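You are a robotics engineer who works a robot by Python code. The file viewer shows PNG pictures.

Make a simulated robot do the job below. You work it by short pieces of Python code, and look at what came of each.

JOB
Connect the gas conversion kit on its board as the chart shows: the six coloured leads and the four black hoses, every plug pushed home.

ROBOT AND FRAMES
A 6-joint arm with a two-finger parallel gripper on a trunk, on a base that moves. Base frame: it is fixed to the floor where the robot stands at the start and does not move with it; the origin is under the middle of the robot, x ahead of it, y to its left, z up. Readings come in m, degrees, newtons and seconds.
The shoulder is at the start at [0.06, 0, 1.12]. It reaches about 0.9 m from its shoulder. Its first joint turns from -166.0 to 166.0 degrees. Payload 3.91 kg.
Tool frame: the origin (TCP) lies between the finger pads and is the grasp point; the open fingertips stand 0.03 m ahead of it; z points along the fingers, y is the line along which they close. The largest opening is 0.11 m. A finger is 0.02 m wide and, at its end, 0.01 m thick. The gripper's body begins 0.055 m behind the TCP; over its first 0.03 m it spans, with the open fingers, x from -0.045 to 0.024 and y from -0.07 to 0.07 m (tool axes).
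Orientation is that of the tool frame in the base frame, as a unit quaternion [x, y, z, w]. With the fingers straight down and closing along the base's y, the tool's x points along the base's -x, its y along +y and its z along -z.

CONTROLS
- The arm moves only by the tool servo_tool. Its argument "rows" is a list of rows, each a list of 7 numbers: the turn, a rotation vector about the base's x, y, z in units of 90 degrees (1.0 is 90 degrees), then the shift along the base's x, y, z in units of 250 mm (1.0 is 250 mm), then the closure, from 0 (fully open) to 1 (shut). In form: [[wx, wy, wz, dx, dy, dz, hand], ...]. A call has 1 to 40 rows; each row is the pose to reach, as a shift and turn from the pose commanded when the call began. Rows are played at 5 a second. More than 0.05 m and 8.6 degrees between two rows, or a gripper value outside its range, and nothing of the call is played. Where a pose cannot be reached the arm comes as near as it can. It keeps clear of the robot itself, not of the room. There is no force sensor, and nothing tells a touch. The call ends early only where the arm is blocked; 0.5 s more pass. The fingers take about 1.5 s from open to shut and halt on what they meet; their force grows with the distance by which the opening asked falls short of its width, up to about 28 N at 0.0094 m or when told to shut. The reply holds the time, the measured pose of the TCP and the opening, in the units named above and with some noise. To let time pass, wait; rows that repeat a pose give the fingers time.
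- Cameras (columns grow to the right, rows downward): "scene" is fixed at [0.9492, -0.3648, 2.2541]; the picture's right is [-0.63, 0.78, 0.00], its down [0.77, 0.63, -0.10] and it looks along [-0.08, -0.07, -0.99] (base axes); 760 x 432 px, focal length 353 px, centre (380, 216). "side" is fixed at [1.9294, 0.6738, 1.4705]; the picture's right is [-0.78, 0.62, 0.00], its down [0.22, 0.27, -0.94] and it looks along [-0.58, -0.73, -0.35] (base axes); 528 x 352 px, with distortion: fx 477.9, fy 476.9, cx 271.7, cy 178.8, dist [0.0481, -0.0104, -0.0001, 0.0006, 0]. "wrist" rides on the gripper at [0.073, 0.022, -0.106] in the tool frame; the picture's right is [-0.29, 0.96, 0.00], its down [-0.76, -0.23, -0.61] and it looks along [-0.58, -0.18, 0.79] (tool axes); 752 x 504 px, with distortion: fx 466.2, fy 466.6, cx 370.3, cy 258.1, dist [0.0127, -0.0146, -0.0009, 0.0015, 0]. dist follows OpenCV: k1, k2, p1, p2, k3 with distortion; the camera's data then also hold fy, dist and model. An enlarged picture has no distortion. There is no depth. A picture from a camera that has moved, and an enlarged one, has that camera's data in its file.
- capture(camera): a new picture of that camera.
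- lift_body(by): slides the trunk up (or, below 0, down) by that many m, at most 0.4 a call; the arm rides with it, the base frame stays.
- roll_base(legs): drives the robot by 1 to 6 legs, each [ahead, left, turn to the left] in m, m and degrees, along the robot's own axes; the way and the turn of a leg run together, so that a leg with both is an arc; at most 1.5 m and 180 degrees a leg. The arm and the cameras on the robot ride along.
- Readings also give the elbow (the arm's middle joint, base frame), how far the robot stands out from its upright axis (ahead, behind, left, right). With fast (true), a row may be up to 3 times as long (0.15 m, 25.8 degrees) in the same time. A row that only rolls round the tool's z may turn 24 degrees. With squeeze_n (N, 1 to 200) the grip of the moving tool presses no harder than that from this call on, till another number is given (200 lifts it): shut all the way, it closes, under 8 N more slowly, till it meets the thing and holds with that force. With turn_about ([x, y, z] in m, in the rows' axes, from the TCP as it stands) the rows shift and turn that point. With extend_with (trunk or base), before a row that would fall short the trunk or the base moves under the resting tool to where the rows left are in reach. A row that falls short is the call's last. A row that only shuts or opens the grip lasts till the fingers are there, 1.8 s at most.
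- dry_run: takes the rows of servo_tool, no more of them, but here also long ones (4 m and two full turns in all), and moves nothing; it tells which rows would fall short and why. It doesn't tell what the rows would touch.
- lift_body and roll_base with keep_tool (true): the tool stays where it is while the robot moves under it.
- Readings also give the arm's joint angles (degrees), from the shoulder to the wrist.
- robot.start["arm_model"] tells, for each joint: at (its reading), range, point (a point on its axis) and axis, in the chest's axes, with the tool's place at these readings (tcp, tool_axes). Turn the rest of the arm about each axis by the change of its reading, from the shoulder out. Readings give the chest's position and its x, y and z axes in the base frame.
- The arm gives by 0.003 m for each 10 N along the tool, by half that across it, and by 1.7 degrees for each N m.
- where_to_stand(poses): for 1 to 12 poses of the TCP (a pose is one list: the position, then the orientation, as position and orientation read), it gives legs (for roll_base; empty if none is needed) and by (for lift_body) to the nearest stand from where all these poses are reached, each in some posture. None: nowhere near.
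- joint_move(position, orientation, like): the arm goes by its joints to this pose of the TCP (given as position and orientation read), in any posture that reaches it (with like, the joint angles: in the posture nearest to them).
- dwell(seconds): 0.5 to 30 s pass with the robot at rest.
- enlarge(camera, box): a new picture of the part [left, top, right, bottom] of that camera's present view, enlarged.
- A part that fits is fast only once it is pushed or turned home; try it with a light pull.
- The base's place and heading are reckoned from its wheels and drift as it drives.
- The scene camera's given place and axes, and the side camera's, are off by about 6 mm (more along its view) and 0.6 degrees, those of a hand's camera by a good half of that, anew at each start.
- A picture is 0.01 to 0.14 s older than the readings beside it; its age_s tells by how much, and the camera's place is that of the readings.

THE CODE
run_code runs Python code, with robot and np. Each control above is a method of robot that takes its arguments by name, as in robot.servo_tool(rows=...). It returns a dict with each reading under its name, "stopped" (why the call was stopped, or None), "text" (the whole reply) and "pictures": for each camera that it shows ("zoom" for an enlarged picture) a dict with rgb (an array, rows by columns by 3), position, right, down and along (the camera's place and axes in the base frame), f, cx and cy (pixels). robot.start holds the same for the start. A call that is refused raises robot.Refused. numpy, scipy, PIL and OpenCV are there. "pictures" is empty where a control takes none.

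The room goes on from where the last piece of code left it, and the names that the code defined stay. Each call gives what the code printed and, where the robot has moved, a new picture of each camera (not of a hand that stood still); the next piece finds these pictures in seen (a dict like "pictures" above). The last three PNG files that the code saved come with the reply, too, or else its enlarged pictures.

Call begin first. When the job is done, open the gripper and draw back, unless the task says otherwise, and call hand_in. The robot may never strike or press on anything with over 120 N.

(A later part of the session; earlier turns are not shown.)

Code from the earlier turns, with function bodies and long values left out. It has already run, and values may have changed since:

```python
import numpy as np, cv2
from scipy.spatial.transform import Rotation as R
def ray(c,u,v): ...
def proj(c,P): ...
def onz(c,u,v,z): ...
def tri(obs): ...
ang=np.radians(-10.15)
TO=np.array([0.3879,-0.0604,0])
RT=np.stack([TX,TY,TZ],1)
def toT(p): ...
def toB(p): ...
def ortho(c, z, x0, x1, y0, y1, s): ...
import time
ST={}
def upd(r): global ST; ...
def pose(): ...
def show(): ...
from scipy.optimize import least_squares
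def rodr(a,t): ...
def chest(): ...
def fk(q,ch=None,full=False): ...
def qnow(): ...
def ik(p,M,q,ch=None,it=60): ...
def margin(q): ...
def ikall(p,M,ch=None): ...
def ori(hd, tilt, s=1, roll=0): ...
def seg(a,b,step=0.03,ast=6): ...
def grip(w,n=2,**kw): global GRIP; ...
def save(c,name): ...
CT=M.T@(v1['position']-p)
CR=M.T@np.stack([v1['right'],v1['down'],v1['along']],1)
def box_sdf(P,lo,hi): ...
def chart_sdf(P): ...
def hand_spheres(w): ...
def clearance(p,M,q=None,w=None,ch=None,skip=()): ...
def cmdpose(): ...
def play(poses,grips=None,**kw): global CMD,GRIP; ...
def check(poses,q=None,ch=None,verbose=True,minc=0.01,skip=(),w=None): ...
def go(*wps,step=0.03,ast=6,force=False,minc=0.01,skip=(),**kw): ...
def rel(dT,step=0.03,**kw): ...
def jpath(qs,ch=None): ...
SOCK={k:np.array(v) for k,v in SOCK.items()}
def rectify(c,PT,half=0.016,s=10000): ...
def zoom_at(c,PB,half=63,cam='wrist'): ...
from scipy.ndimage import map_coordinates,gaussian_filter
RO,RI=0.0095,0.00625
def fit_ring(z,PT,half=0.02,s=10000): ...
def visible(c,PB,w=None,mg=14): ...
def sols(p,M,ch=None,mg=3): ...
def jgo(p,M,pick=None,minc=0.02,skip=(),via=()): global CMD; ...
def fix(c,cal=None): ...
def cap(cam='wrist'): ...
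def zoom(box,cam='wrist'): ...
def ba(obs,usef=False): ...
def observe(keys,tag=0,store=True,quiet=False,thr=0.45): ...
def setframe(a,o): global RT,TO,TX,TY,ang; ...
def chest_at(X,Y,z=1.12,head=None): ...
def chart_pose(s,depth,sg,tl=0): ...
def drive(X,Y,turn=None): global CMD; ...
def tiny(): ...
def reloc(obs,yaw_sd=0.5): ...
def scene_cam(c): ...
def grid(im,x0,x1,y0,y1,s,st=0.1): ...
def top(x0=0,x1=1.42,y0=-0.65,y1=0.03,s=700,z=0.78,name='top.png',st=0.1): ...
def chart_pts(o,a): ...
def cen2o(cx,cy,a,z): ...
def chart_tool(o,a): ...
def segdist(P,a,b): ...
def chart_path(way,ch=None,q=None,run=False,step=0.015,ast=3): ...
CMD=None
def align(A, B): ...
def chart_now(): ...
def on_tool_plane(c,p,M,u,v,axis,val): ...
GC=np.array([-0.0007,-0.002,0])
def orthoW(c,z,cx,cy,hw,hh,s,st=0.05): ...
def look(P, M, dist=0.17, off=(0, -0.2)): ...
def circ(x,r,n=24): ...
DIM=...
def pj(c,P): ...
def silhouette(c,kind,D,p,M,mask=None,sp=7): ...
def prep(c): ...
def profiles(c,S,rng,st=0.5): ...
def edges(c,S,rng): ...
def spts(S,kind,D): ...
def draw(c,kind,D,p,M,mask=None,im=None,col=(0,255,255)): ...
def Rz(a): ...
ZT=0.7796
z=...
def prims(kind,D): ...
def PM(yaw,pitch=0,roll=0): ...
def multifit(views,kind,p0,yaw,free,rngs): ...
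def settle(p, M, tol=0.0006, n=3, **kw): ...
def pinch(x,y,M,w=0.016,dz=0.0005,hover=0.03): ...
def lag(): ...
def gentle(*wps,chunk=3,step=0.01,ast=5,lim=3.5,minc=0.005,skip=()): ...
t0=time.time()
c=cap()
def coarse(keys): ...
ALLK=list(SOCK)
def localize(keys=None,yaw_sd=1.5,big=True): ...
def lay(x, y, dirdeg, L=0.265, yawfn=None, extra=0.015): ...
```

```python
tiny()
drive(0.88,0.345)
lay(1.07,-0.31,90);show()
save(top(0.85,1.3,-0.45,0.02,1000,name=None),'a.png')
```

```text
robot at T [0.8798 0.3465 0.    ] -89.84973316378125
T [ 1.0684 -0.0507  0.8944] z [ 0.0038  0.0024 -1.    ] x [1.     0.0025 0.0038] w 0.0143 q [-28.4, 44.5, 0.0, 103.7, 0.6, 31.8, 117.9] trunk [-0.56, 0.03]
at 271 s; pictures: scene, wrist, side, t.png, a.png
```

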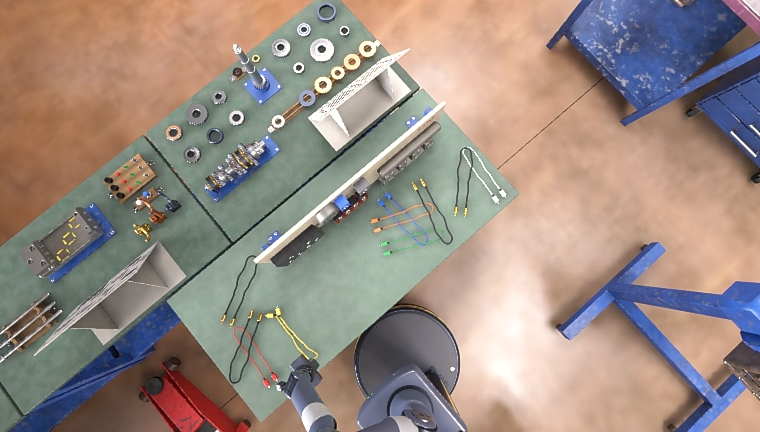

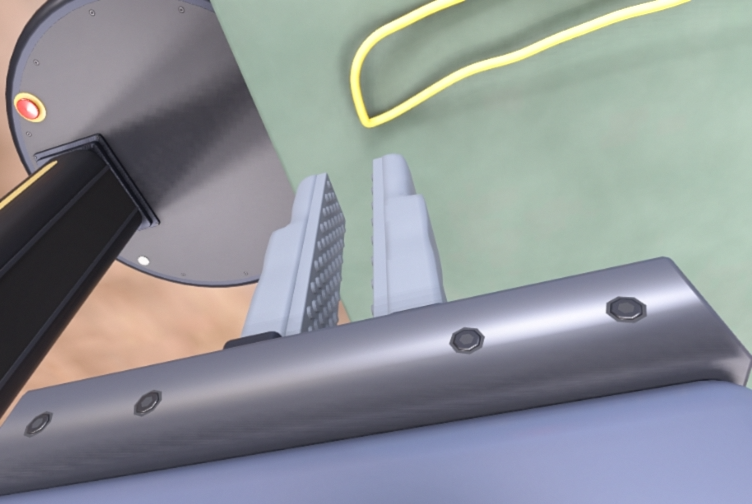

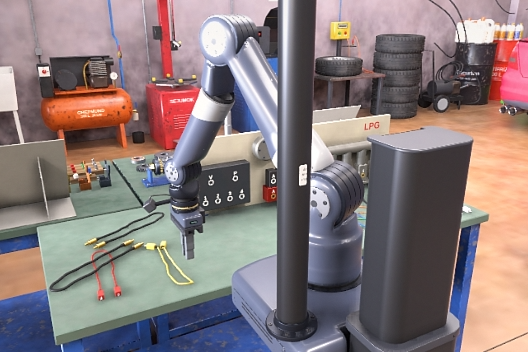

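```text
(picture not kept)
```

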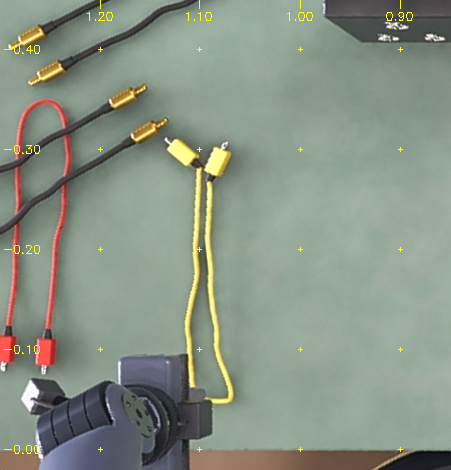

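```python
tiny()
go((toB([0.95,-0.1,1.0]),ori(-30,0,1)))
p,M=look([0.45,-0.2,ZT],ori(-10,20,1),0.42,(0,-0.25))
print([q.round(0) for q in ikall(p,M)])
jgo(p,M,pick=lambda q:q[4]>0);show()
c=cap();z=zoom_at(c,toB([0.43,-0.18,ZT]),half=150);save(orthoW(z,ZT+0.003,0.45,-0.2,0.17,0.17,2500),'a.png')
```

```text
[]
Traceback (most recent call last):
  File "code54", line 6, in <module>
    jgo(p,M,pick=lambda q:q[4]>0);show()
    ~~~^^^^^^^^^^^^^^^^^^^^^^^^^^
  File "code20", line 8, in jgo
    if not S: raise RuntimeError('no solution %s'%[q.round(0) for q in ikall(p,M)])
              ^^^^^^^^^^^^^^^^^^^^^^^^^^^^^^^^^^^^^^^^^^^^^^^^^^^^^^^^^^^^^^^^^^^^^
RuntimeError: no solution []
at 273 s; pictures: scene, wrist, side, t.png
```

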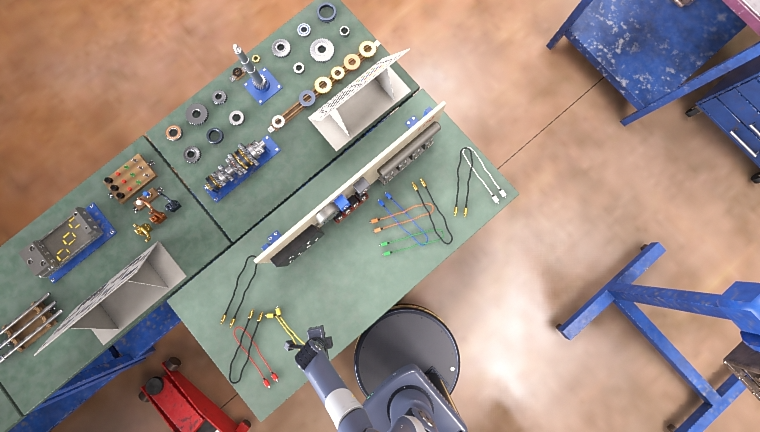

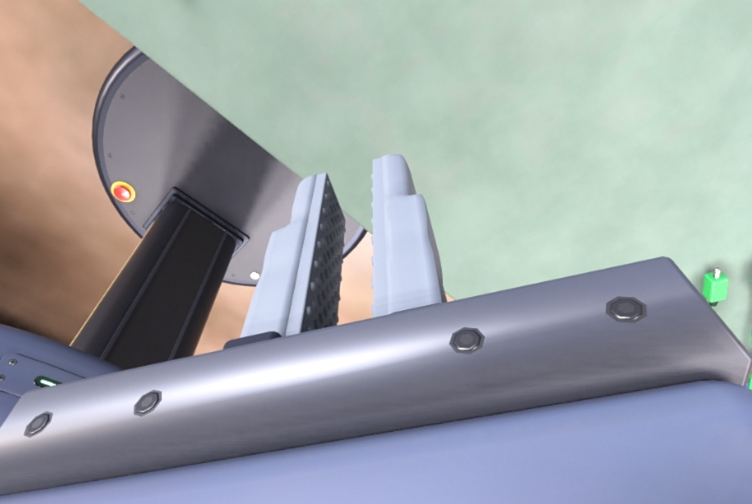

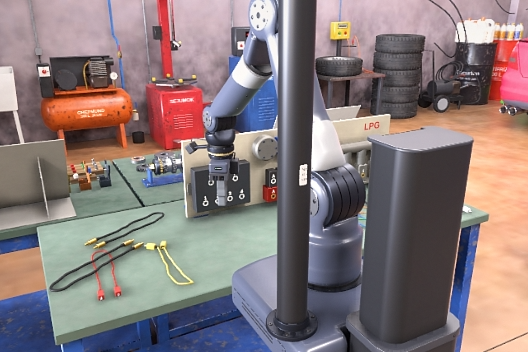

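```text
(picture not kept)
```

```python
tiny()
drive(0.68,0.345)
grip(0.11)
jgo(toB([0.55,-0.17,1.05]),ori(-90,20,-1),pick=lambda q:q[4]>0)
localize();print(toT(ST['chest position']))
p,M=look([0.45,-0.2,ZT],ori(-90,0,-1),0.42,(0,-0.25))
jgo(p,M,pick=lambda q:q[4]>0);show()
c=cap();z=zoom_at(c,toB([0.44,-0.19,ZT]),half=200);save(orthoW(z,ZT+0.003,0.45,-0.2,0.17,0.17,2500),'a.png')
```

```text
robot at T [0.6814 0.3471 0.    ] -89.94973316378125
coarse ['hD', 'hC', 'hB', 'hA', 'eD', 'eC', 'eB', 'eA', 'm1', 'c4', 'c3', 'cP', 'm3', 'm4'] [-5.8201  1.9064  0.    ] 50.102104
reloc mm [-0.0392 -1.1173] deg -0.03 rms 0.77 n 11
[0.6832 0.3437 1.1205]
T [ 0.4792 -0.1122  1.0612] z [ 0.0047  0.009  -0.9999] x [-0.0004  1.      0.009 ] w 0.1103 q [27.2, 31.2, 0.0, 86.0, 0.0, 63.2, -27.2] trunk [-0.56, 0.03]
at 283 s; pictures: scene, wrist, side, t.png, a.png
```

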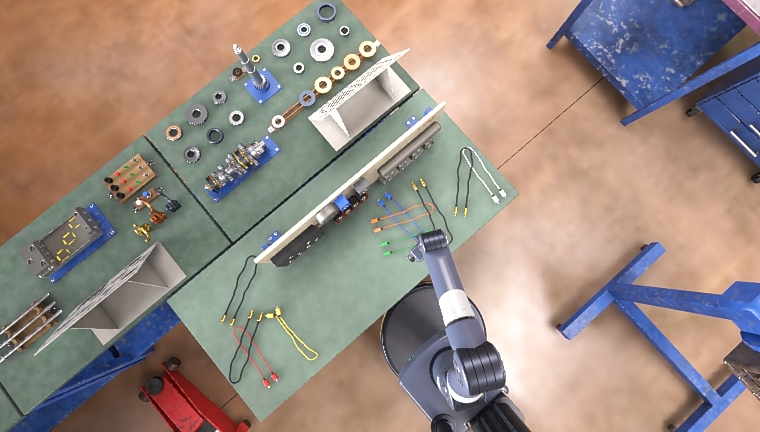

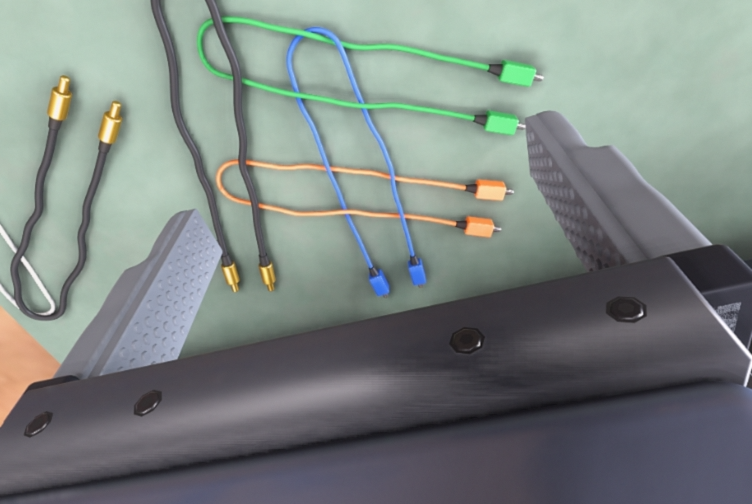

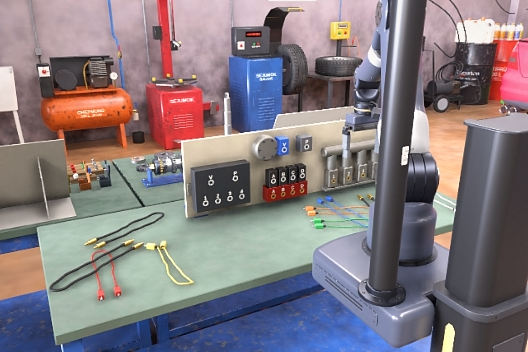

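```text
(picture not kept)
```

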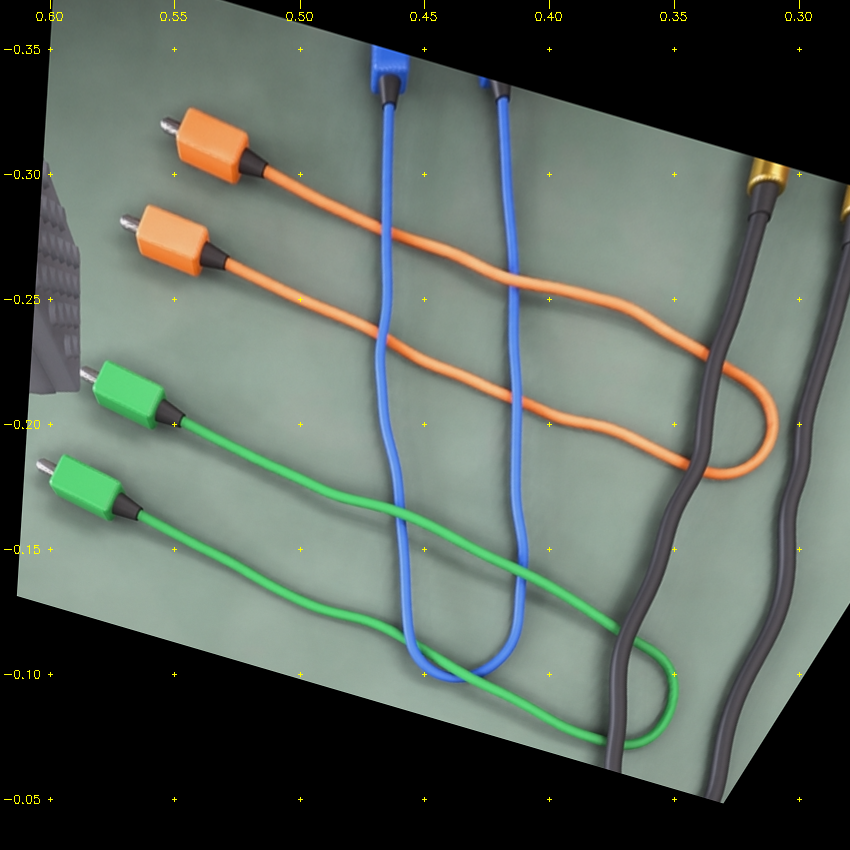

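```python
a=zoom([270,10,396,94]);b=zoom([300,140,426,224]);save(np.hstack([a['rgb'],b['rgb']]),'a.png')
```

```text
at 283 s; pictures: a.png
```

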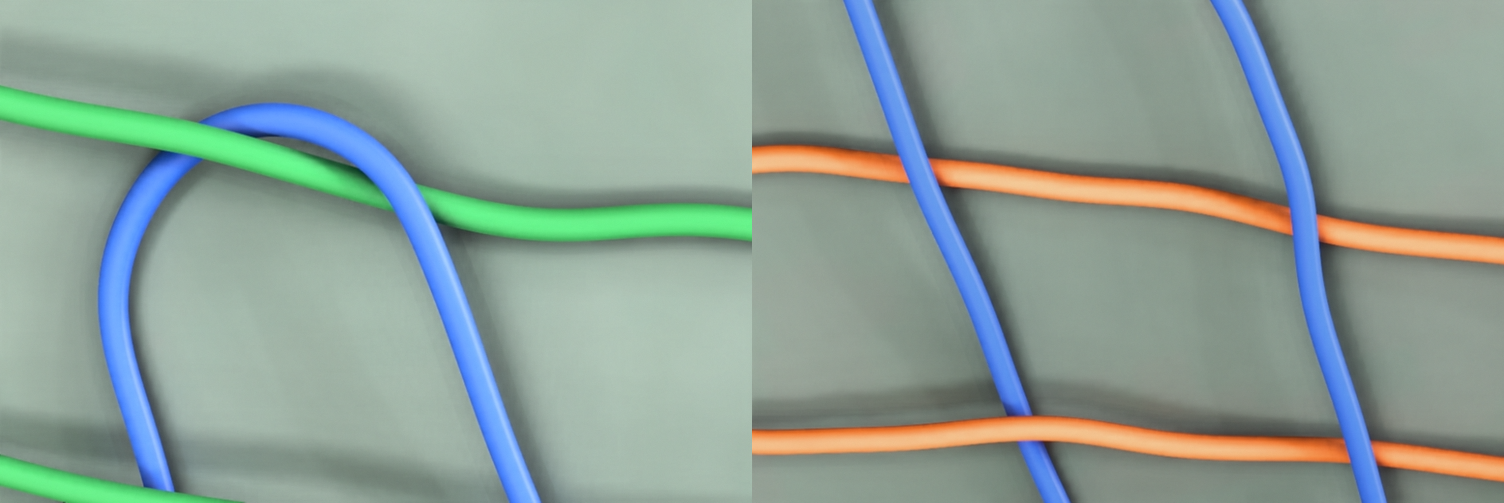

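```python
tiny()
TILT=45
def toolpose_of(c):
    raw=c['raw'];cR=np.stack([raw[k] for k in('right','down','along')],1);U,_,Vt=np.linalg.svd(cR@CR.T);M=U@Vt
    return raw['position']-M@CT,M
def finger_mask(c,w,sides=(1,),grow=8):
    p,M=toolpose_of(c);m=np.zeros(c['rgb'].shape[:2],np.uint8)
    for sy in sides:
        pts=np.array([(x,sy*(w/2+y),z) for x in(-0.0105,0.0105) for y,z in((-0.0008,0.0305),(0.011,0.0305),(0.018,0.015),(0.018,-0.045),(-0.0008,-0.045))])+GC
        cv2.fillConvexPoly(m,cv2.convexHull(np.round(pj(c,p+pts@M.T)).astype(np.int32)),1)
    return cv2.dilate(m,np.ones((2*grow+1,2*grow+1),np.uint8))
def refine(c,kind,p,M,sd,rngs=(12,8,5,3,3),mask=None,prior=None,axes=None):
    # sd: prior spread of [3 shifts mm along axes, roll,pitch,yaw deg about plug axes]
    D=DIM[kind];x=np.zeros(6);axes=M if axes is None else axes;sd=np.array(sd,float);xp=np.zeros(6) if prior is None else prior
    def un(x): return p+axes@x[:3]*1e-3,M@R.from_rotvec(np.radians(x[3:])).as_matrix()
    for rng in rngs:
        S=silhouette(c,kind,D,*un(x),mask,sp=5)
        if len(S)<15: return p,M,0,0
        d,w=edges(c,S,rng);T=S[:,3:5]+d[:,None]*S[:,5:7];V=spts(S,kind,D)
        if kind=='e': w=w*np.where(S[:,7]==1,0.15,1)
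        def res(x):
            a,A=un(x);return np.r_[((pj(c,a+V@A.T)-T)*S[:,5:7]).sum(1)*w,(x-xp)/sd*1.5]
        o=least_squares(res,x,loss='cauchy',f_scale=max(0.7,rng/4));x=o.x
    a,A=un(x);r=((pj(c,a+V@A.T)-T)*S[:,5:7]).sum(1);use=(S[:,7]!=1)|(kind=='h')
    return a,A,float(((np.abs(r)<1.2)&(w>0))[use].mean()),int(use.sum())
def search(c,kind,p,M,axes,rad,yaws,rolls=(0,),pitches=(0,),mask=None,st=0.0004,sig=3.5):
    F=[gaussian_filter(f,sig) for f in prep(c)];G=np.stack([np.stack(np.gradient(f)[::-1],-1) for f in F],2)
    g=np.arange(-rad,rad+1e-6,st);DD=np.stack(np.meshgrid(g,g),-1).reshape(-1,2);hh,ww=F[0].shape;best=(-1,)
    for yw in yaws:
      for rl in rolls:
       for pt in pitches:
        A=M@PM(yw,pt,rl);S=silhouette(c,kind,DIM[kind],p,A,None,sp=9)
        if len(S)<10: continue
        V=p+spts(S,kind,DIM[kind])@A.T;u0=pj(c,V);J=np.stack([(pj(c,V+axes[:,k]*0.001)-u0)/0.001 for k in(0,1)],-1)
        X=np.round(u0[None]+np.einsum('nij,dj->dni',J,DD)).astype(int);ins=(X[...,0]>=0)&(X[...,0]<ww)&(X[...,1]>=0)&(X[...,1]<hh)
        xi,yi=np.clip(X[...,0],0,ww-1),np.clip(X[...,1],0,hh-1)
        if mask is not None: ins&=mask[yi,xi]==0
        v=np.linalg.norm(np.einsum('dnck,nk->dnc',G[yi,xi],S[:,5:7]),axis=-1)
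        wt=np.where((S[:,7]==1)&(kind=='e'),0.4,1)
        sc_=(np.minimum(v,6)*ins*wt).sum(1)/np.maximum((ins*wt).sum(1),0.45*wt.sum());i=sc_.argmax()
        if sc_[i]>best[0]: best=(sc_[i],p+axes[:,:2]@DD[i],A)
    return best
def plugT(p,M):
    a=RT.T@M;P=toT(p)
    return '(%.4f %.4f z%+.1f) hd %.1f pitch %.1f roll %.1f'%(P[0],P[1],(P[2]-ZT-0.007)*1000,np.degrees(np.arctan2(a[1,0],a[0,0])),np.degrees(np.arcsin(a[2,0])),np.degrees(np.arctan2(a[2,1],a[2,2])))
def grasp_pose(p,A,kind,tilt=None,back=0.0108):
    # p: centre of the plug's front face, A: its axes
    tilt=TILT if tilt is None else tilt
    a=RT.T@A[:,0];hd=np.degrees(np.arctan2(a[1],a[0]));M=ori(hd,tilt,1)
    T=p-A[:,0]*back;T[2]=max(T[2],ZT+0.007)+0.01*np.sin(np.radians(tilt))-0.007+0.0007
    return T-M@(GC+[0,0,0.03]),M
def find_plug(kind,p,A,rad=0.010,dy=24,half=85,flat=True):
    c=cap();z=zoom_at(c,p-A[:,0]*0.012,half=half);m=finger_mask(z,ST['width'],(1,-1))
    s,p1,A1=search(z,kind,p,A,RT,rad,np.arange(-dy,dy+1,4),mask=m)
    p2,A2,inl,n=refine(z,kind,p1,A1,[50,50,0.25,0.5,0.5,50] if flat else [50,50,3,15 if kind=='e' else 0.1,10,50],mask=m,axes=RT)
    print('plug',plugT(p2,A2),'score %.1f inl %.2f n %d'%(s,inl,n))
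    return p2,A2,inl,draw(z,kind,DIM[kind],p2,A2,m)
def guess(x,y,hd): return toB([x,y,ZT+0.007]),RT@PM(hd)
def hover_pose(p,A,kind,up=0.06,back=0.02):
    g,M=grasp_pose(p,A,kind);return g+[0,0,up]-A[:,0]*back,M
def insert_pose(k,gap=0.0):
    return grasp_pose(toB(SOCK[k]+[0,gap,0]),RT@PM(-90),'e')
pg,Ag=guess(0.578,-0.217,-25)
print([q.round(0) for q in ikall(*hover_pose(pg,Ag,'e'))],[q.round(0) for q in ikall(*insert_pose('c2'))])
grip(0.05)
jgo(*hover_pose(pg,Ag,'e'),pick=lambda q:q[4]>0);show()
pg,Ag,inl,im=find_plug('e',pg,Ag);save(im,'a.png')
```

```text
[array([34., 66., 75., 53., 61., 45.]), array([  34.,   66.,   75., -127.,  -61., -135.])] [array([-18.,  68.,  70., -99.,  13., -68.]), array([-18.,  68.,  70.,  81., -13., 112.])]
T [ 0.5306 -0.196   0.8709] z [ 0.6439 -0.3062 -0.7012] x [ 0.6342 -0.2992  0.7129] w 0.0504 q [34.2, 65.9, 0.0, 75.9, 53.5, 61.1, 44.2] trunk [-0.56, 0.03]
plug (0.5818 -0.2176 z-0.2) hd -26.3 pitch 0.1 roll -0.3 score 4.6 inl 0.97 n 156
at 290 s; pictures: scene, wrist, side, t.png, a.png
```

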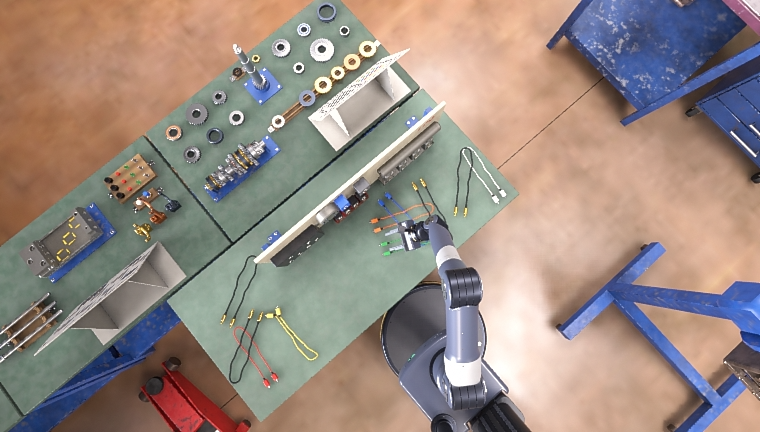

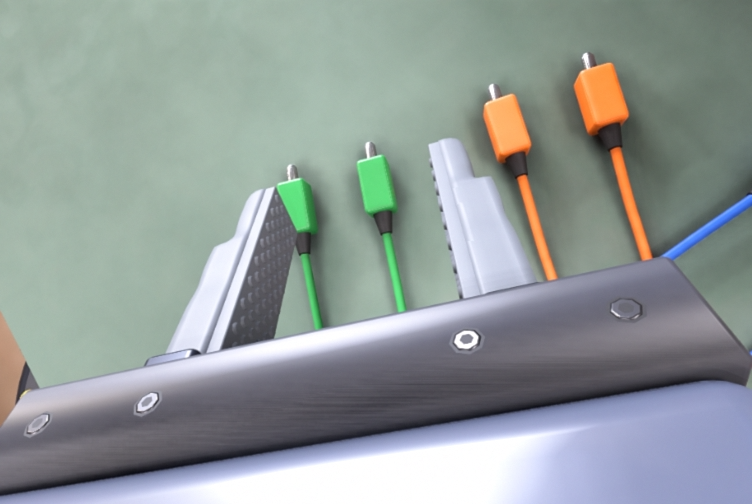

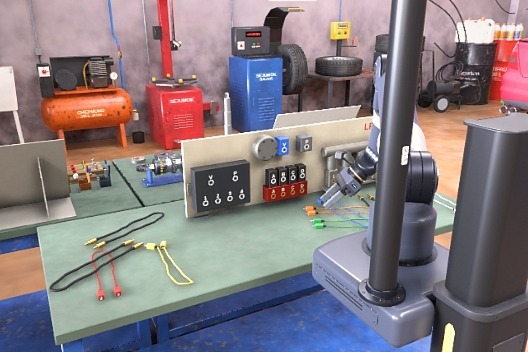

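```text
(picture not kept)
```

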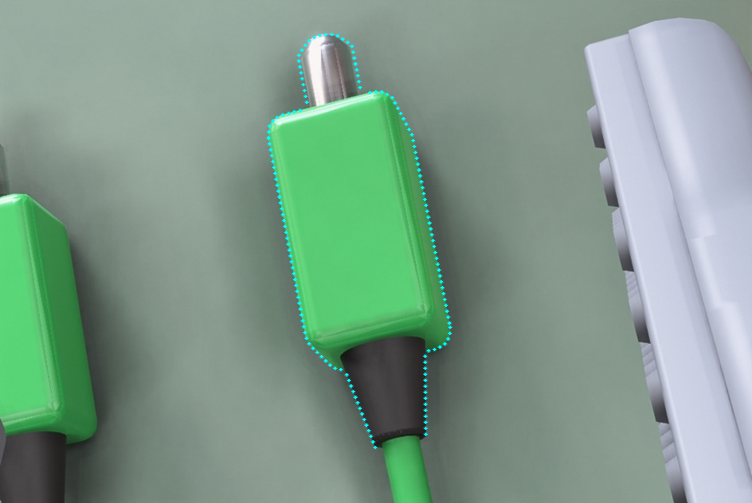

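```python
tiny()
p0,M0=cmdpose();t0=time.time()
for d,n in [((0,0,0),2),((1,0,0),1),((2,0,0),1),((2,0,0),3),((0,0,0),1),((0,1,0),1),((0,2,0),1),((0,0,0),1),((0,0,-1),1),((0,0,-2),1),((0,0,-2),4),((0,0,0),1),((0,0,10),2),((0,0,0),2)]:
    play([(p0+RT@np.array(d)*1e-3,M0)]*n);e,a=lag()
    c=cap();z=zoom_at(c,pg-Ag[:,0]*0.012,half=85);p2,A2,inl,_=refine(z,'e',pg,Ag,[50,50,0.01,0.01,0.01,50],axes=RT)
    print(d,n,'lag',e.round(2),round(a,2),'cam-late',((toolpose_of(c)[0]-pose()[0])@RT*1000).round(1),'plug',((p2-pg)@RT*1000)[:2].round(2),ST['clock'])
print(time.time()-t0)
```

```text
(0, 0, 0) 2 lag [0.46 1.07 1.92] 0.51 cam-late [ 1.5 -0.8 -1.7] plug [0.04 0.02] 290.0
(1, 0, 0) 1 lag [2.15 0.41 1.22] 0.51 cam-late [-0.4 -0.6 -0.3] plug [-0.55  0.28] 290.5
(2, 0, 0) 1 lag [ 1.09  2.14 -0.48] 0.45 cam-late [ 0.6 -2.1 -1.4] plug [-1.53 -0.16] 290.9
(2, 0, 0) 3 lag [ 0.9   2.1  -0.38] 0.51 cam-late [ 0.6 -2.1 -1.4] plug [-1.52 -0.13] 291.6
(0, 0, 0) 1 lag [2.05 2.23 1.02] 0.51 cam-late [-0.9 -0.5 -1. ] plug [-1.38  0.93] 292.3
(0, 1, 0) 1 lag [2.33 0.88 1.42] 0.45 cam-late [-2.2  0.1 -2.8] plug [-2.55  0.6 ] 292.7
(0, 2, 0) 1 lag [1.15 0.14 0.82] 0.51 cam-late [-0.8  0.7 -0.8] plug [-1.55  0.89] 293.2
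(0, 0, 0) 1 lag [1.61 1.93 0.92] 0.51 cam-late [-0.1 -0.3 -1.6] plug [-1.71  1.51] 293.8
(0, 0, -1) 1 lag [1.84 2.28 1.02] 0.51 cam-late [-1.  -1.9 -1.5] plug [1.95 0.45] 294.5
(0, 0, -2) 1 lag [1.52 2.32 1.32] 0.51 cam-late [-1.4  0.1 -2.5] plug [-2.41  1.96] 295.1
(0, 0, -2) 4 lag [1.64 2.24 1.42] 0.51 cam-late [-1.4  0.2 -2.5] plug [-2.43  2.02] 295.9
(0, 0, 0) 1 lag [0.85 1.16 1.32] 0.51 cam-late [-0.2  0.1 -1.2] plug [-1.36  0.19] 296.4
(0, 0, 10) 2 lag [ 1.76  2.68 -0.18] 0.51 cam-late [-0.8  0.2 -0.4] plug [-1.72  1.42] 296.9
(0, 0, 0) 2 lag [1.67 1.63 0.42] 0.51 cam-late [-1.6 -1.   0.8] plug [-1.29  0.42] 297.5
29.28339910507202
at 298 s; pictures: scene, wrist, side, t.png
```

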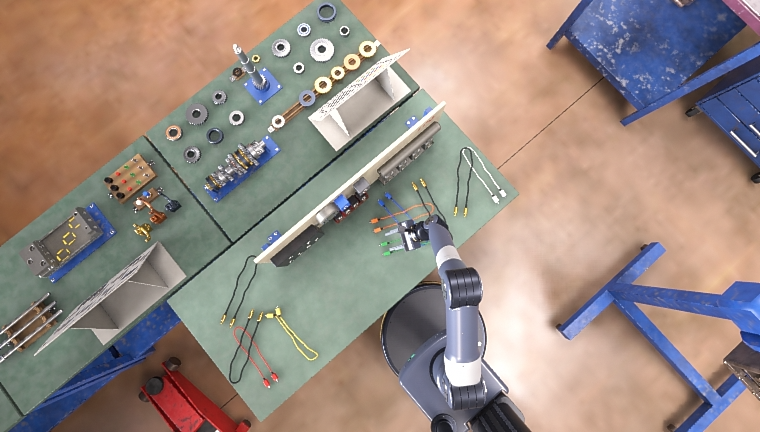

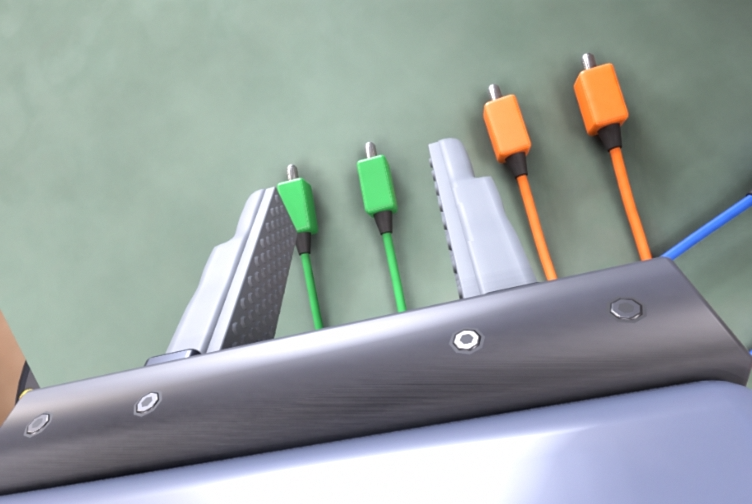

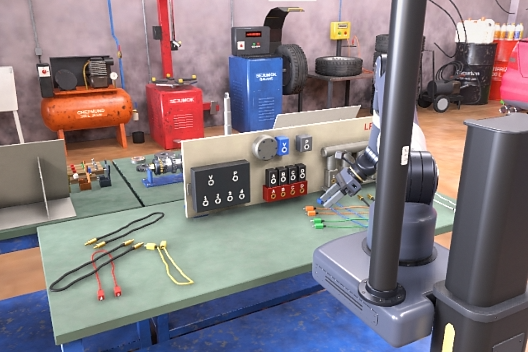

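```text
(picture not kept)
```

```python
tiny()
def at_pose(c,p,M):
    d=dict(c);cR=M@CR;d['raw']=dict(position=p+M@CT,right=cR[:,0],down=cR[:,1],along=cR[:,2],f=c['raw']['f']);return fix(d)
pr,Ar=None,None
for d,n in [((0,0,0),2),((0.5,0,0),1),((1,0,0),1),((2,0,0),1),((2,0,0),3),((1,0,0),1),((0,0,0),1),((0,1,0),1),((0,2,0),1),((0,0,0),1),((0,0,-1),1),((0,0,-2),1),((0,0,-2),4),((0,0,0),1),((0,0,10),2),((0,0,0),2),((0,10,0),2),((0,0,0),2)]:
    play([(p0+RT@np.array(d)*1e-3,M0)]*n);e,a=lag()
    c=cap();z=at_pose(zoom_at(c,pg-Ag[:,0]*0.012,half=70),*CMD)
    if pr is None:
        s,pr,Ar=search(z,'e',pg,Ag,RT,0.005,[0]);pr,Ar,_,_=refine(z,'e',pr,Ar,[50,50,50,0.01,0.01,50],axes=RT)
    p2,A2,inl,_=refine(z,'e',pr,Ar,[50,50,50,0.01,0.01,50],axes=RT,rngs=(16,12,8,5,3,3))
    print(d,n,'lag',e.round(1),'plug',((p2-pr)@RT*1000).round(2),round(inl,2),qnow())
```

```text
(0, 0, 0) 2 lag [1.8 1.9 0.4] plug [ 0. -0. -0.] 0.97 [34.2 65.8 76.  53.5 61.1 44.1]
(0.5, 0, 0) 1 lag [1.3 1.9 0.5] plug [ 0.45 -0.03  0.02] 0.98 [34.2 65.8 76.  53.5 61.1 44.1]
(1, 0, 0) 1 lag [ 0.9  2.7 -0.5] plug [ 0.51 -0.03  0.68] 0.97 [34.2 65.8 76.  53.6 61.  44.1]
(2, 0, 0) 1 lag [-1.1  2.3  0.4] plug [ 0.01 -0.89  0.18] 0.96 [34.1 65.6 76.4 53.7 60.8 44. ]
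(2, 0, 0) 3 lag [-1.3  2.2  0.5] plug [ 0.19 -0.7   0.1 ] 0.96 [34.1 65.7 76.3 53.7 60.9 44. ]
(1, 0, 0) 1 lag [-1.3  1.4  1.1] plug [0.75 0.36 0.37] 0.97 [34.2 65.8 75.9 53.5 61.  44.1]
(0, 0, 0) 1 lag [-0.6  0.9  1.3] plug [0.71 0.57 0.14] 0.98 [34.3 65.9 75.7 53.4 61.2 44.2]
(0, 1, 0) 1 lag [-0.2  0.3  0.1] plug [ 0.39 -0.01  1.08] 0.97 [34.3 65.9 76.  53.5 61.  44. ]
(0, 2, 0) 1 lag [1.  1.2 1.5] plug [ 0.14 -0.48  0.71] 0.97 [34.4 65.7 76.4 53.5 61.  43.8]
(0, 0, 0) 1 lag [ 1.4  1.1 -0.4] plug [-0.34  0.63  0.34] 0.98 [34.2 65.8 75.9 53.5 61.1 44.2]
(0, 0, -1) 1 lag [ 0.8  2.3 -1. ] plug [-0.02 -0.26  1.23] 0.97 [34.3 66.1 75.9 53.6 61.  44. ]
(0, 0, -2) 1 lag [ 2.   2.9 -0.5] plug [-0.24 -0.14  0.88] 0.96 [34.2 66.1 75.9 53.6 60.9 43.9]
(0, 0, -2) 4 lag [ 2.1  3.  -0.5] plug [-0.32 -0.15  0.85] 0.96 [34.2 66.1 75.9 53.6 60.9 43.9]
(0, 0, 0) 1 lag [0.6 1.8 0.4] plug [-0.76  0.    0.66] 0.97 [34.2 65.8 76.  53.6 60.9 44. ]
(0, 0, 10) 2 lag [ 2.   0.7 -0.9] plug [-1.2   0.43  1.72] 0.97 [34.1 64.7 76.4 53.3 61.4 44.8]
(0, 0, 0) 2 lag [ 2.   2.2 -0.8] plug [-1.6   0.62  0.74] 0.98 [34.  65.8 76.  53.6 60.9 44.1]
(0, 10, 0) 2 lag [2.  1.3 0. ] plug [-1.33  0.14  0.43] 0.98 [34.8 65.1 78.  53.8 60.5 42.6]
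(0, 0, 0) 2 lag [2.5 1.2 0.5] plug [-1.18  0.43  0.82] 0.97 [34.1 65.9 76.  53.6 61.  44.1]
at 308 s; pictures: scene, wrist, side, t.png
```

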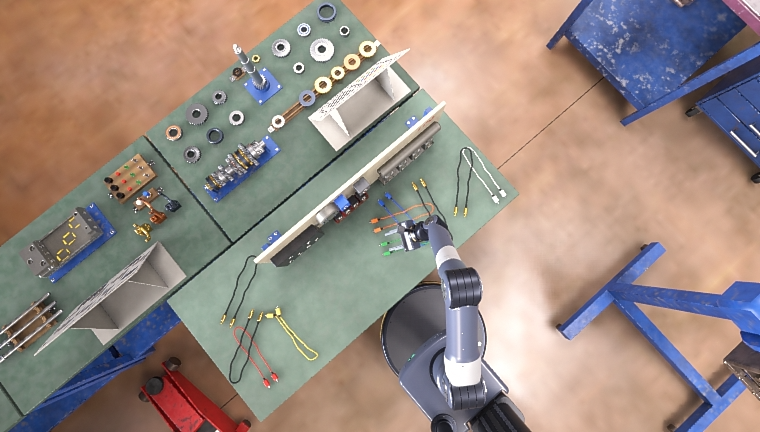

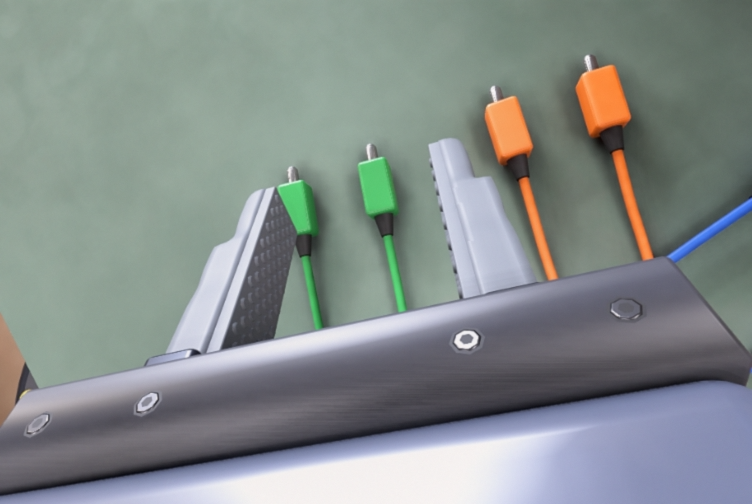

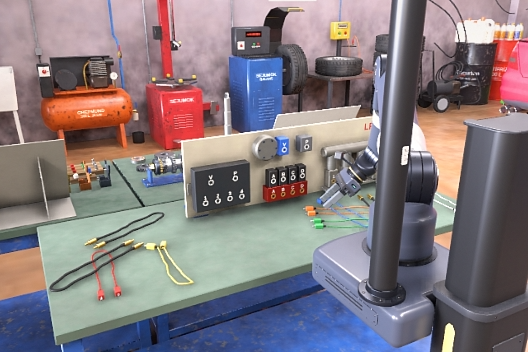

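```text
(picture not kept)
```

```python
tiny()
def rel_to(c,p,M):
    # command that brings the tool to (p,M), where (p,M) is in the frame of picture c
    tp,tM=toolpose_of(c);cp,cM=cmdpose();dR=M@tM.T
    return cp+(p-tp),R.from_matrix(dR@cM).as_matrix()
def in_tool(c,p,A):
    tp,tM=toolpose_of(c);return tM.T@(p-tp),tM.T@A
def from_tool(c,h):
    tp,tM=toolpose_of(c);return tp+tM@h[0],tM@h[1]
def nominal_hold(back=0.0108):
    t=np.radians(TILT);ax=np.array([np.cos(t),0,np.sin(t)]);up=np.array([np.sin(t),0,-np.cos(t)])
    return GC+[0,0,0.03]+ax*back-up*0.0008,np.stack([ax,np.cross(up,ax),up],1)
def holdstr(h):
    n=nominal_hold();d=n[1].T@(h[0]-n[0])*1000;e=R.from_matrix(n[1].T@h[1]).as_euler('ZYX',degrees=True)
    return 'hold fwd %+.1f left %+.1f up %+.1f | yaw %+.1f pitch %+.1f roll %+.1f'%(*d,e[0],-e[1],e[2])
HOLD=None;KIND='e'
def hold_zoom(ahead=0.002,half=63):
    c=cap();p,A=from_tool(c,HOLD);return zoom_at(c,p+A[:,0]*ahead,half=half)
def inhand(z=None,wide=True,quiet=False):
    global HOLD
    z=hold_zoom(-0.006,70) if z is None else z;m=finger_mask(z,ST['width'],(1,),6);p,A=from_tool(z,HOLD)
    if wide:
        s,p,A=search(z,KIND,p,A,A,0.004,[0],pitches=(-10,0,10),mask=m,st=0.0002,sig=2.5)
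        p,A,inl,n=refine(z,KIND,p,A,[5,5,3,2 if KIND=='e' else 0.01,10,3],mask=m)
    p,A,inl,n=refine(z,KIND,p,A,[5,5,3,2 if KIND=='e' else 0.01,6,3],mask=m,rngs=(6,4,3,3))
    HOLD=in_tool(z,p,A)
    if not quiet: print(holdstr(HOLD),'inl %.2f n %d w %.4f'%(inl,n,ST['width']))
    return inl,draw(z,KIND,DIM[KIND],p,A,m)
def pick(kind,p,A,w=0.024,flat=True,lift=0.03):
    global HOLD,KIND
    KIND=kind;grip(w,squeeze_n=200)
    g,M=grasp_pose(p,A,kind);go((g+[0,0,0.012],M),step=0.02,minc=0.003)
    c=cap();z=zoom_at(c,p-A[:,0]*0.01,half=70);m=finger_mask(z,ST['width'],(1,-1),5)
    s,p1,A1=search(z,kind,p,A,RT,0.004,[-4,0,4],mask=m)
    p1,A1,inl,n=refine(z,kind,p1,A1,[50,50,1.0 if flat else 3,0.5 if flat or kind=='h' else 10,1.5 if flat else 10,50],mask=m,axes=RT)
    print('near',plugT(p1,A1),'inl %.2f'%inl)
    im1=draw(z,kind,DIM[kind],p1,A1,m)
    if inl<0.6: save(im1,'a.png');raise RuntimeError('unsure of plug')
    dz=p1[2]-p[2] if flat else 0
    g,M=grasp_pose(p1-[0,0,dz],A1,kind);g=g+[0,0,dz]
    gc,Mc=rel_to(z,g,M);go((gc+[0,0,0.012],Mc),(gc,Mc),step=0.006,minc=-0.005)
    wd=grip(0.0,n=2);HOLD=nominal_hold()
    if not 0.0095<wd<0.0155: raise RuntimeError('width %.4f'%wd)
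    rel([0,0,lift],step=0.008,minc=-0.005)
    inl,im2=inhand();save(cv2.resize(np.hstack([im1,im2]),None,fx=0.66,fy=0.66,interpolation=cv2.INTER_AREA),'a.png');return inl
pg,Ag,inl,im=find_plug('e',pg,Ag)
pick('e',pg,Ag);show()
```

```text
plug (0.5808 -0.2160 z-0.4) hd -26.3 pitch 0.1 roll -0.2 score 5.2 inl 0.97 n 157
near (0.5824 -0.2162 z-1.9) hd -26.4 pitch 0.5 roll -0.7 inl 0.96
hold fwd +1.1 left -0.2 up -0.4 | yaw +0.5 pitch +0.2 roll +1.2 inl 0.69 n 99 w 0.0128
T [ 0.5515 -0.2015  0.8385] z [ 0.6318 -0.3159 -0.7078] x [ 0.6334 -0.3159  0.7064] w 0.0128 q [31.9, 69.2, 0.0, 76.1, 57.1, 57.0, 42.4] trunk [-0.56, 0.03]
at 313 s; pictures: scene, wrist, side, t.png, a.png
```

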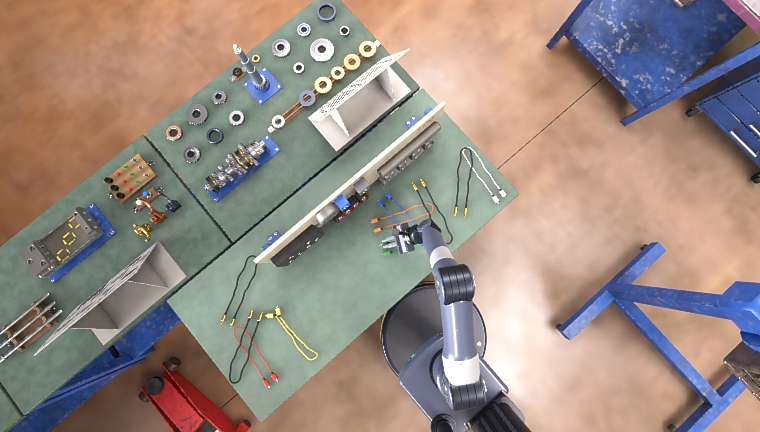

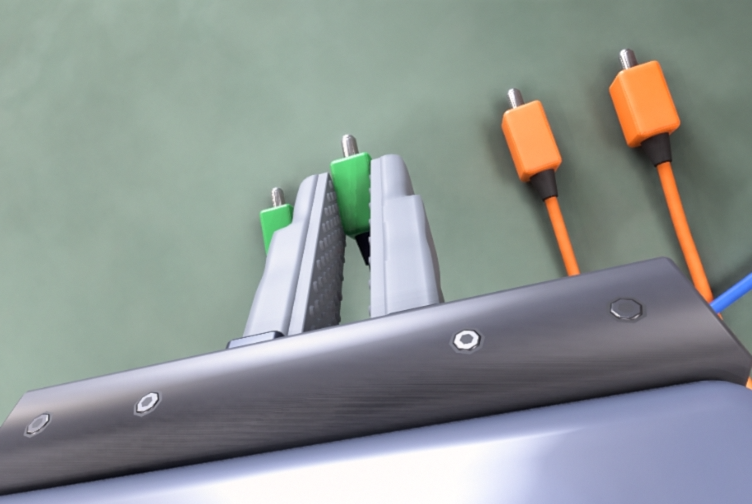

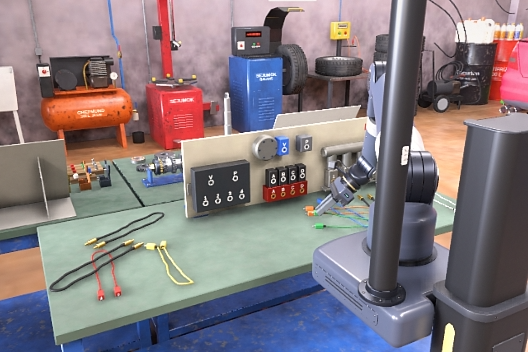

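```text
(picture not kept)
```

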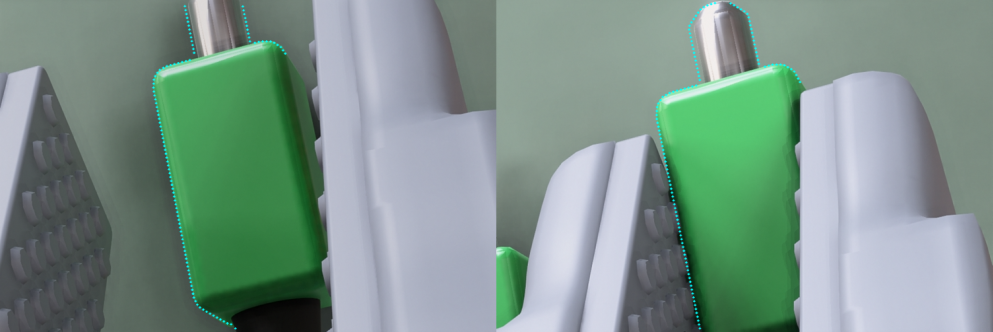

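```python
tiny()
print(gentle((toB([0.52,-0.17,0.95]),None),(toB([0.52,-0.13,1.12]),None),(toB([0.52,-0.11,1.2]),None),step=0.012,lim=6));show()
a=zoom([290,150,422,238],'side');b=zoom([340,170,460,270],'scene')
save(np.hstack([a['rgb'],cv2.resize(b['rgb'],(622,354))[:a['rgb'].shape[0]]]),'a.png')
```

```text
4.057742385419127
T [ 0.5218 -0.1076  1.2017] z [ 0.6323 -0.3153 -0.7076] x [ 0.634  -0.3142  0.7066] w 0.0128 q [41.7, 24.2, 0.0, 81.1, 43.0, 89.4, 68.5] trunk [-0.56, 0.03]
at 324 s; pictures: scene, wrist, side, t.png, a.png
```

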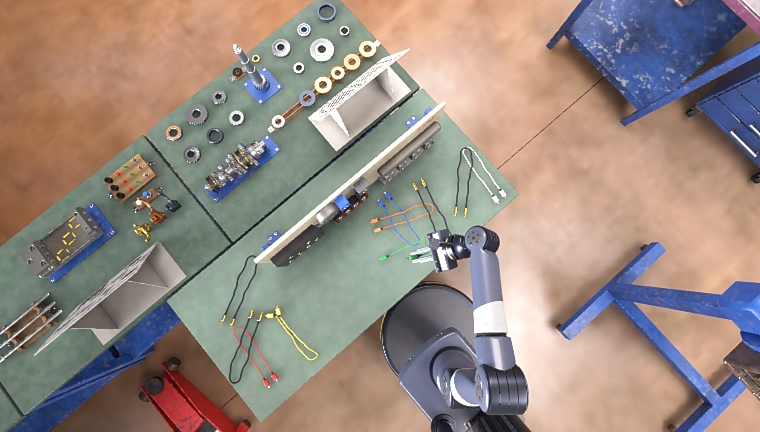

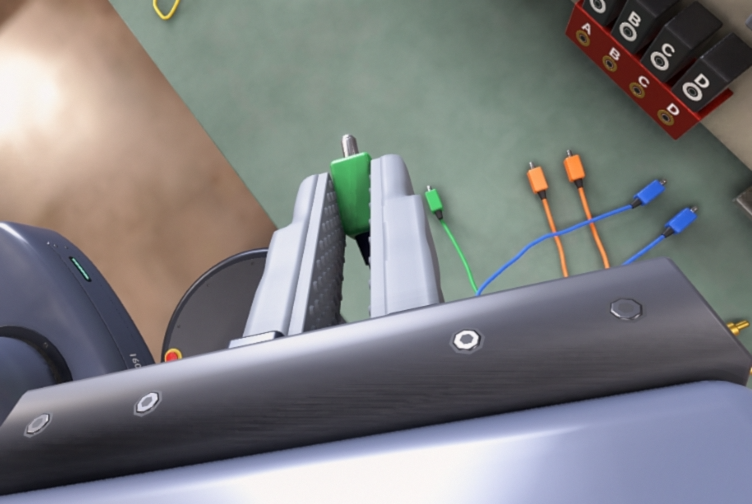

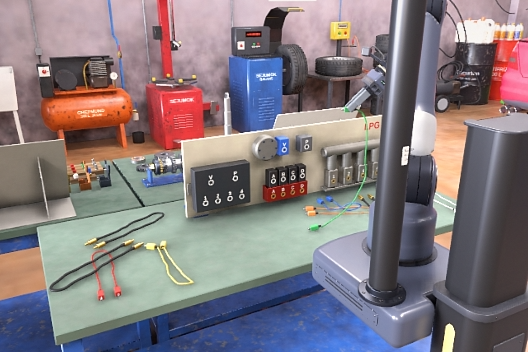

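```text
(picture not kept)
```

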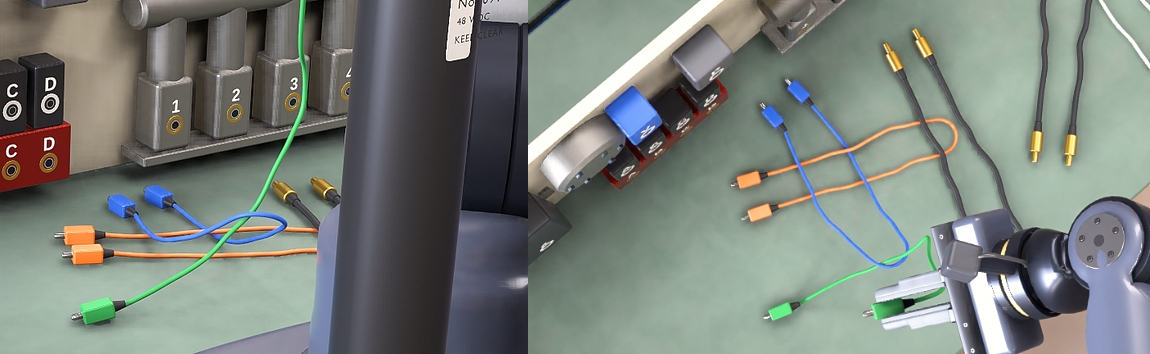

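```python
tiny()
def duo(sb,tb):
    a=zoom(sb,'side');b=zoom(tb,'scene');h=a['rgb'].shape[0]
    return np.hstack([a['rgb'],cv2.resize(b['rgb'],(int(b['rgb'].shape[1]*h/b['rgb'].shape[0]),h))])
print(gentle((toB([0.49,-0.11,1.3]),None),(toB([0.5,-0.11,1.39]),None),step=0.012,lim=6));show()
save(duo([270,130,422,238],[340,170,460,270]),'a.png')
```

```text
4.137072366611792
T [ 0.5031 -0.1074  1.3907] z [ 0.6318 -0.3159 -0.7078] x [ 0.6334 -0.3159  0.7064] w 0.0128 q [43.5, 24.2, 0.0, 48.4, 47.8, 114.0, 90.8] trunk [-0.56, 0.03]
at 330 s; pictures: scene, wrist, side, t.png, a.png
```

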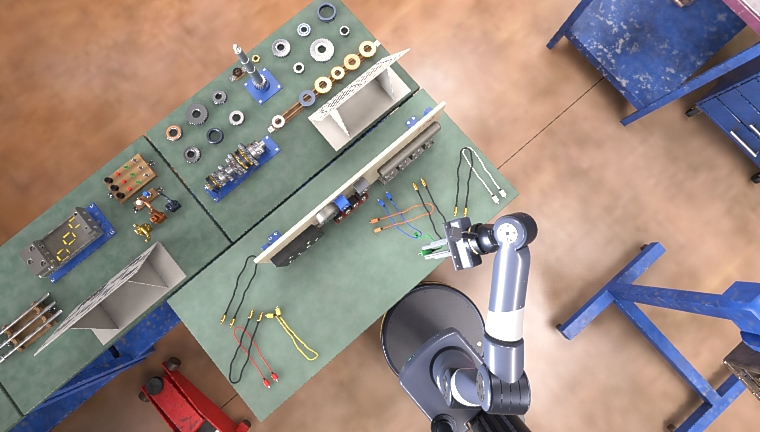

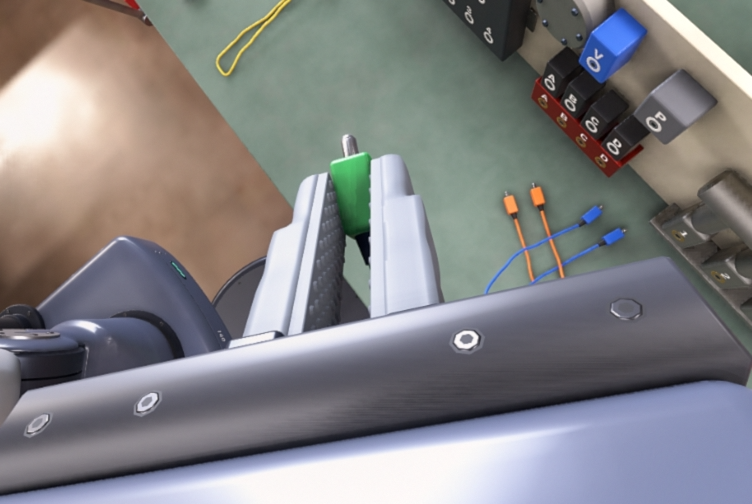

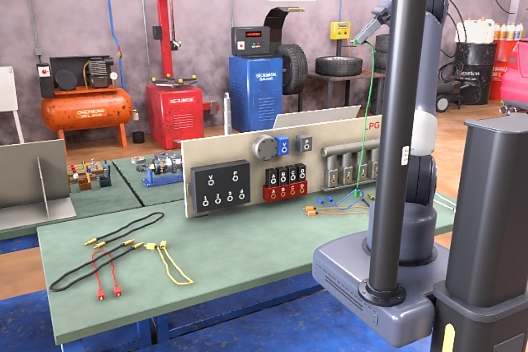

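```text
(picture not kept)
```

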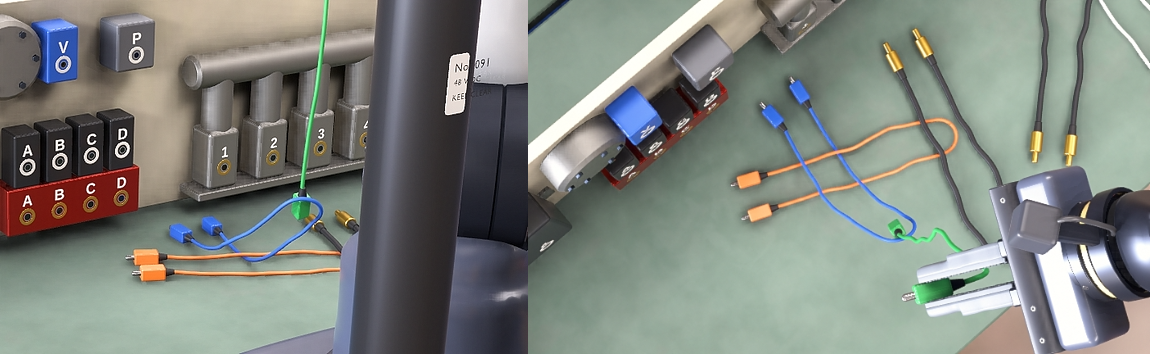

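```python
tiny()
go((toB([0.48,-0.16,1.39]),ori(-45,45,1)),(toB([0.45,-0.19,1.42]),ori(-55,45,1)),step=0.015);upd(robot.dwell(seconds=1));show()
save(duo([270,130,422,238],[340,170,460,270]),'a.png')
```

```text
T [ 0.451  -0.1889  1.4196] z [ 0.4071 -0.5802 -0.7054] x [ 0.4085 -0.5751  0.7088] w 0.0128 q [41.7, 30.1, 0.0, 35.0, 44.3, 98.5, 116.6] trunk [-0.56, 0.03]
at 334 s; pictures: scene, wrist, side, t.png, a.png
```

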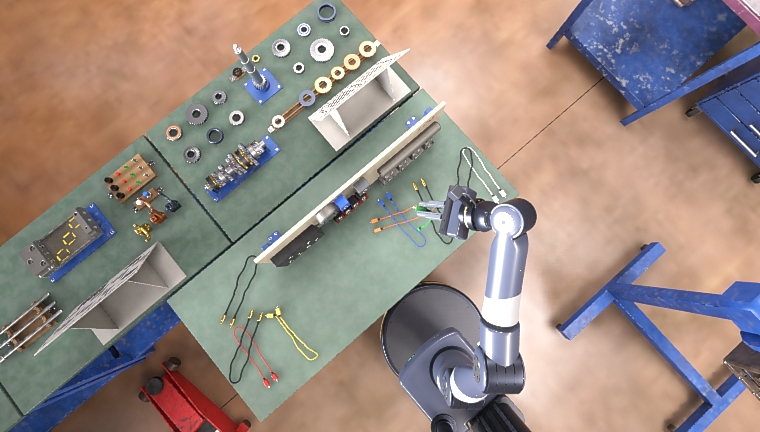

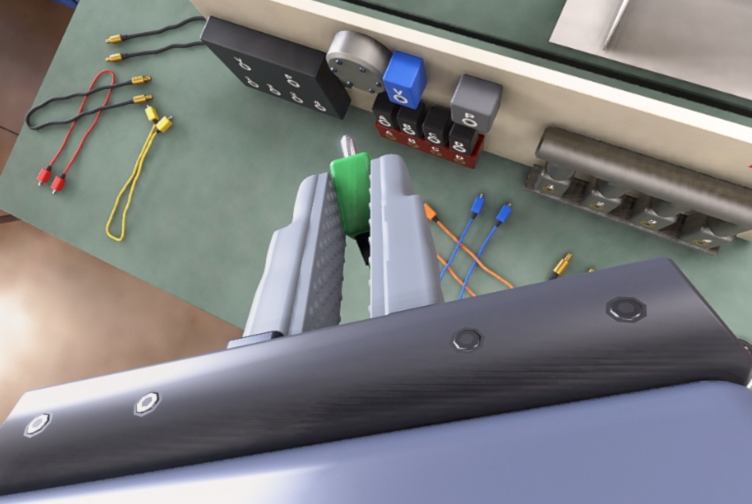

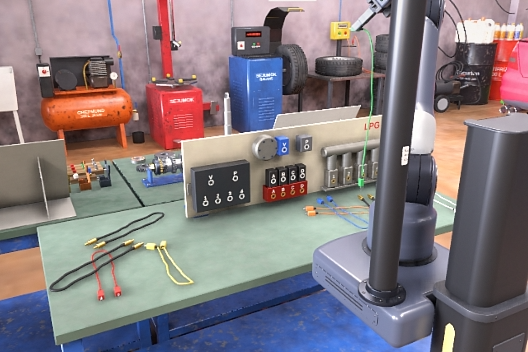

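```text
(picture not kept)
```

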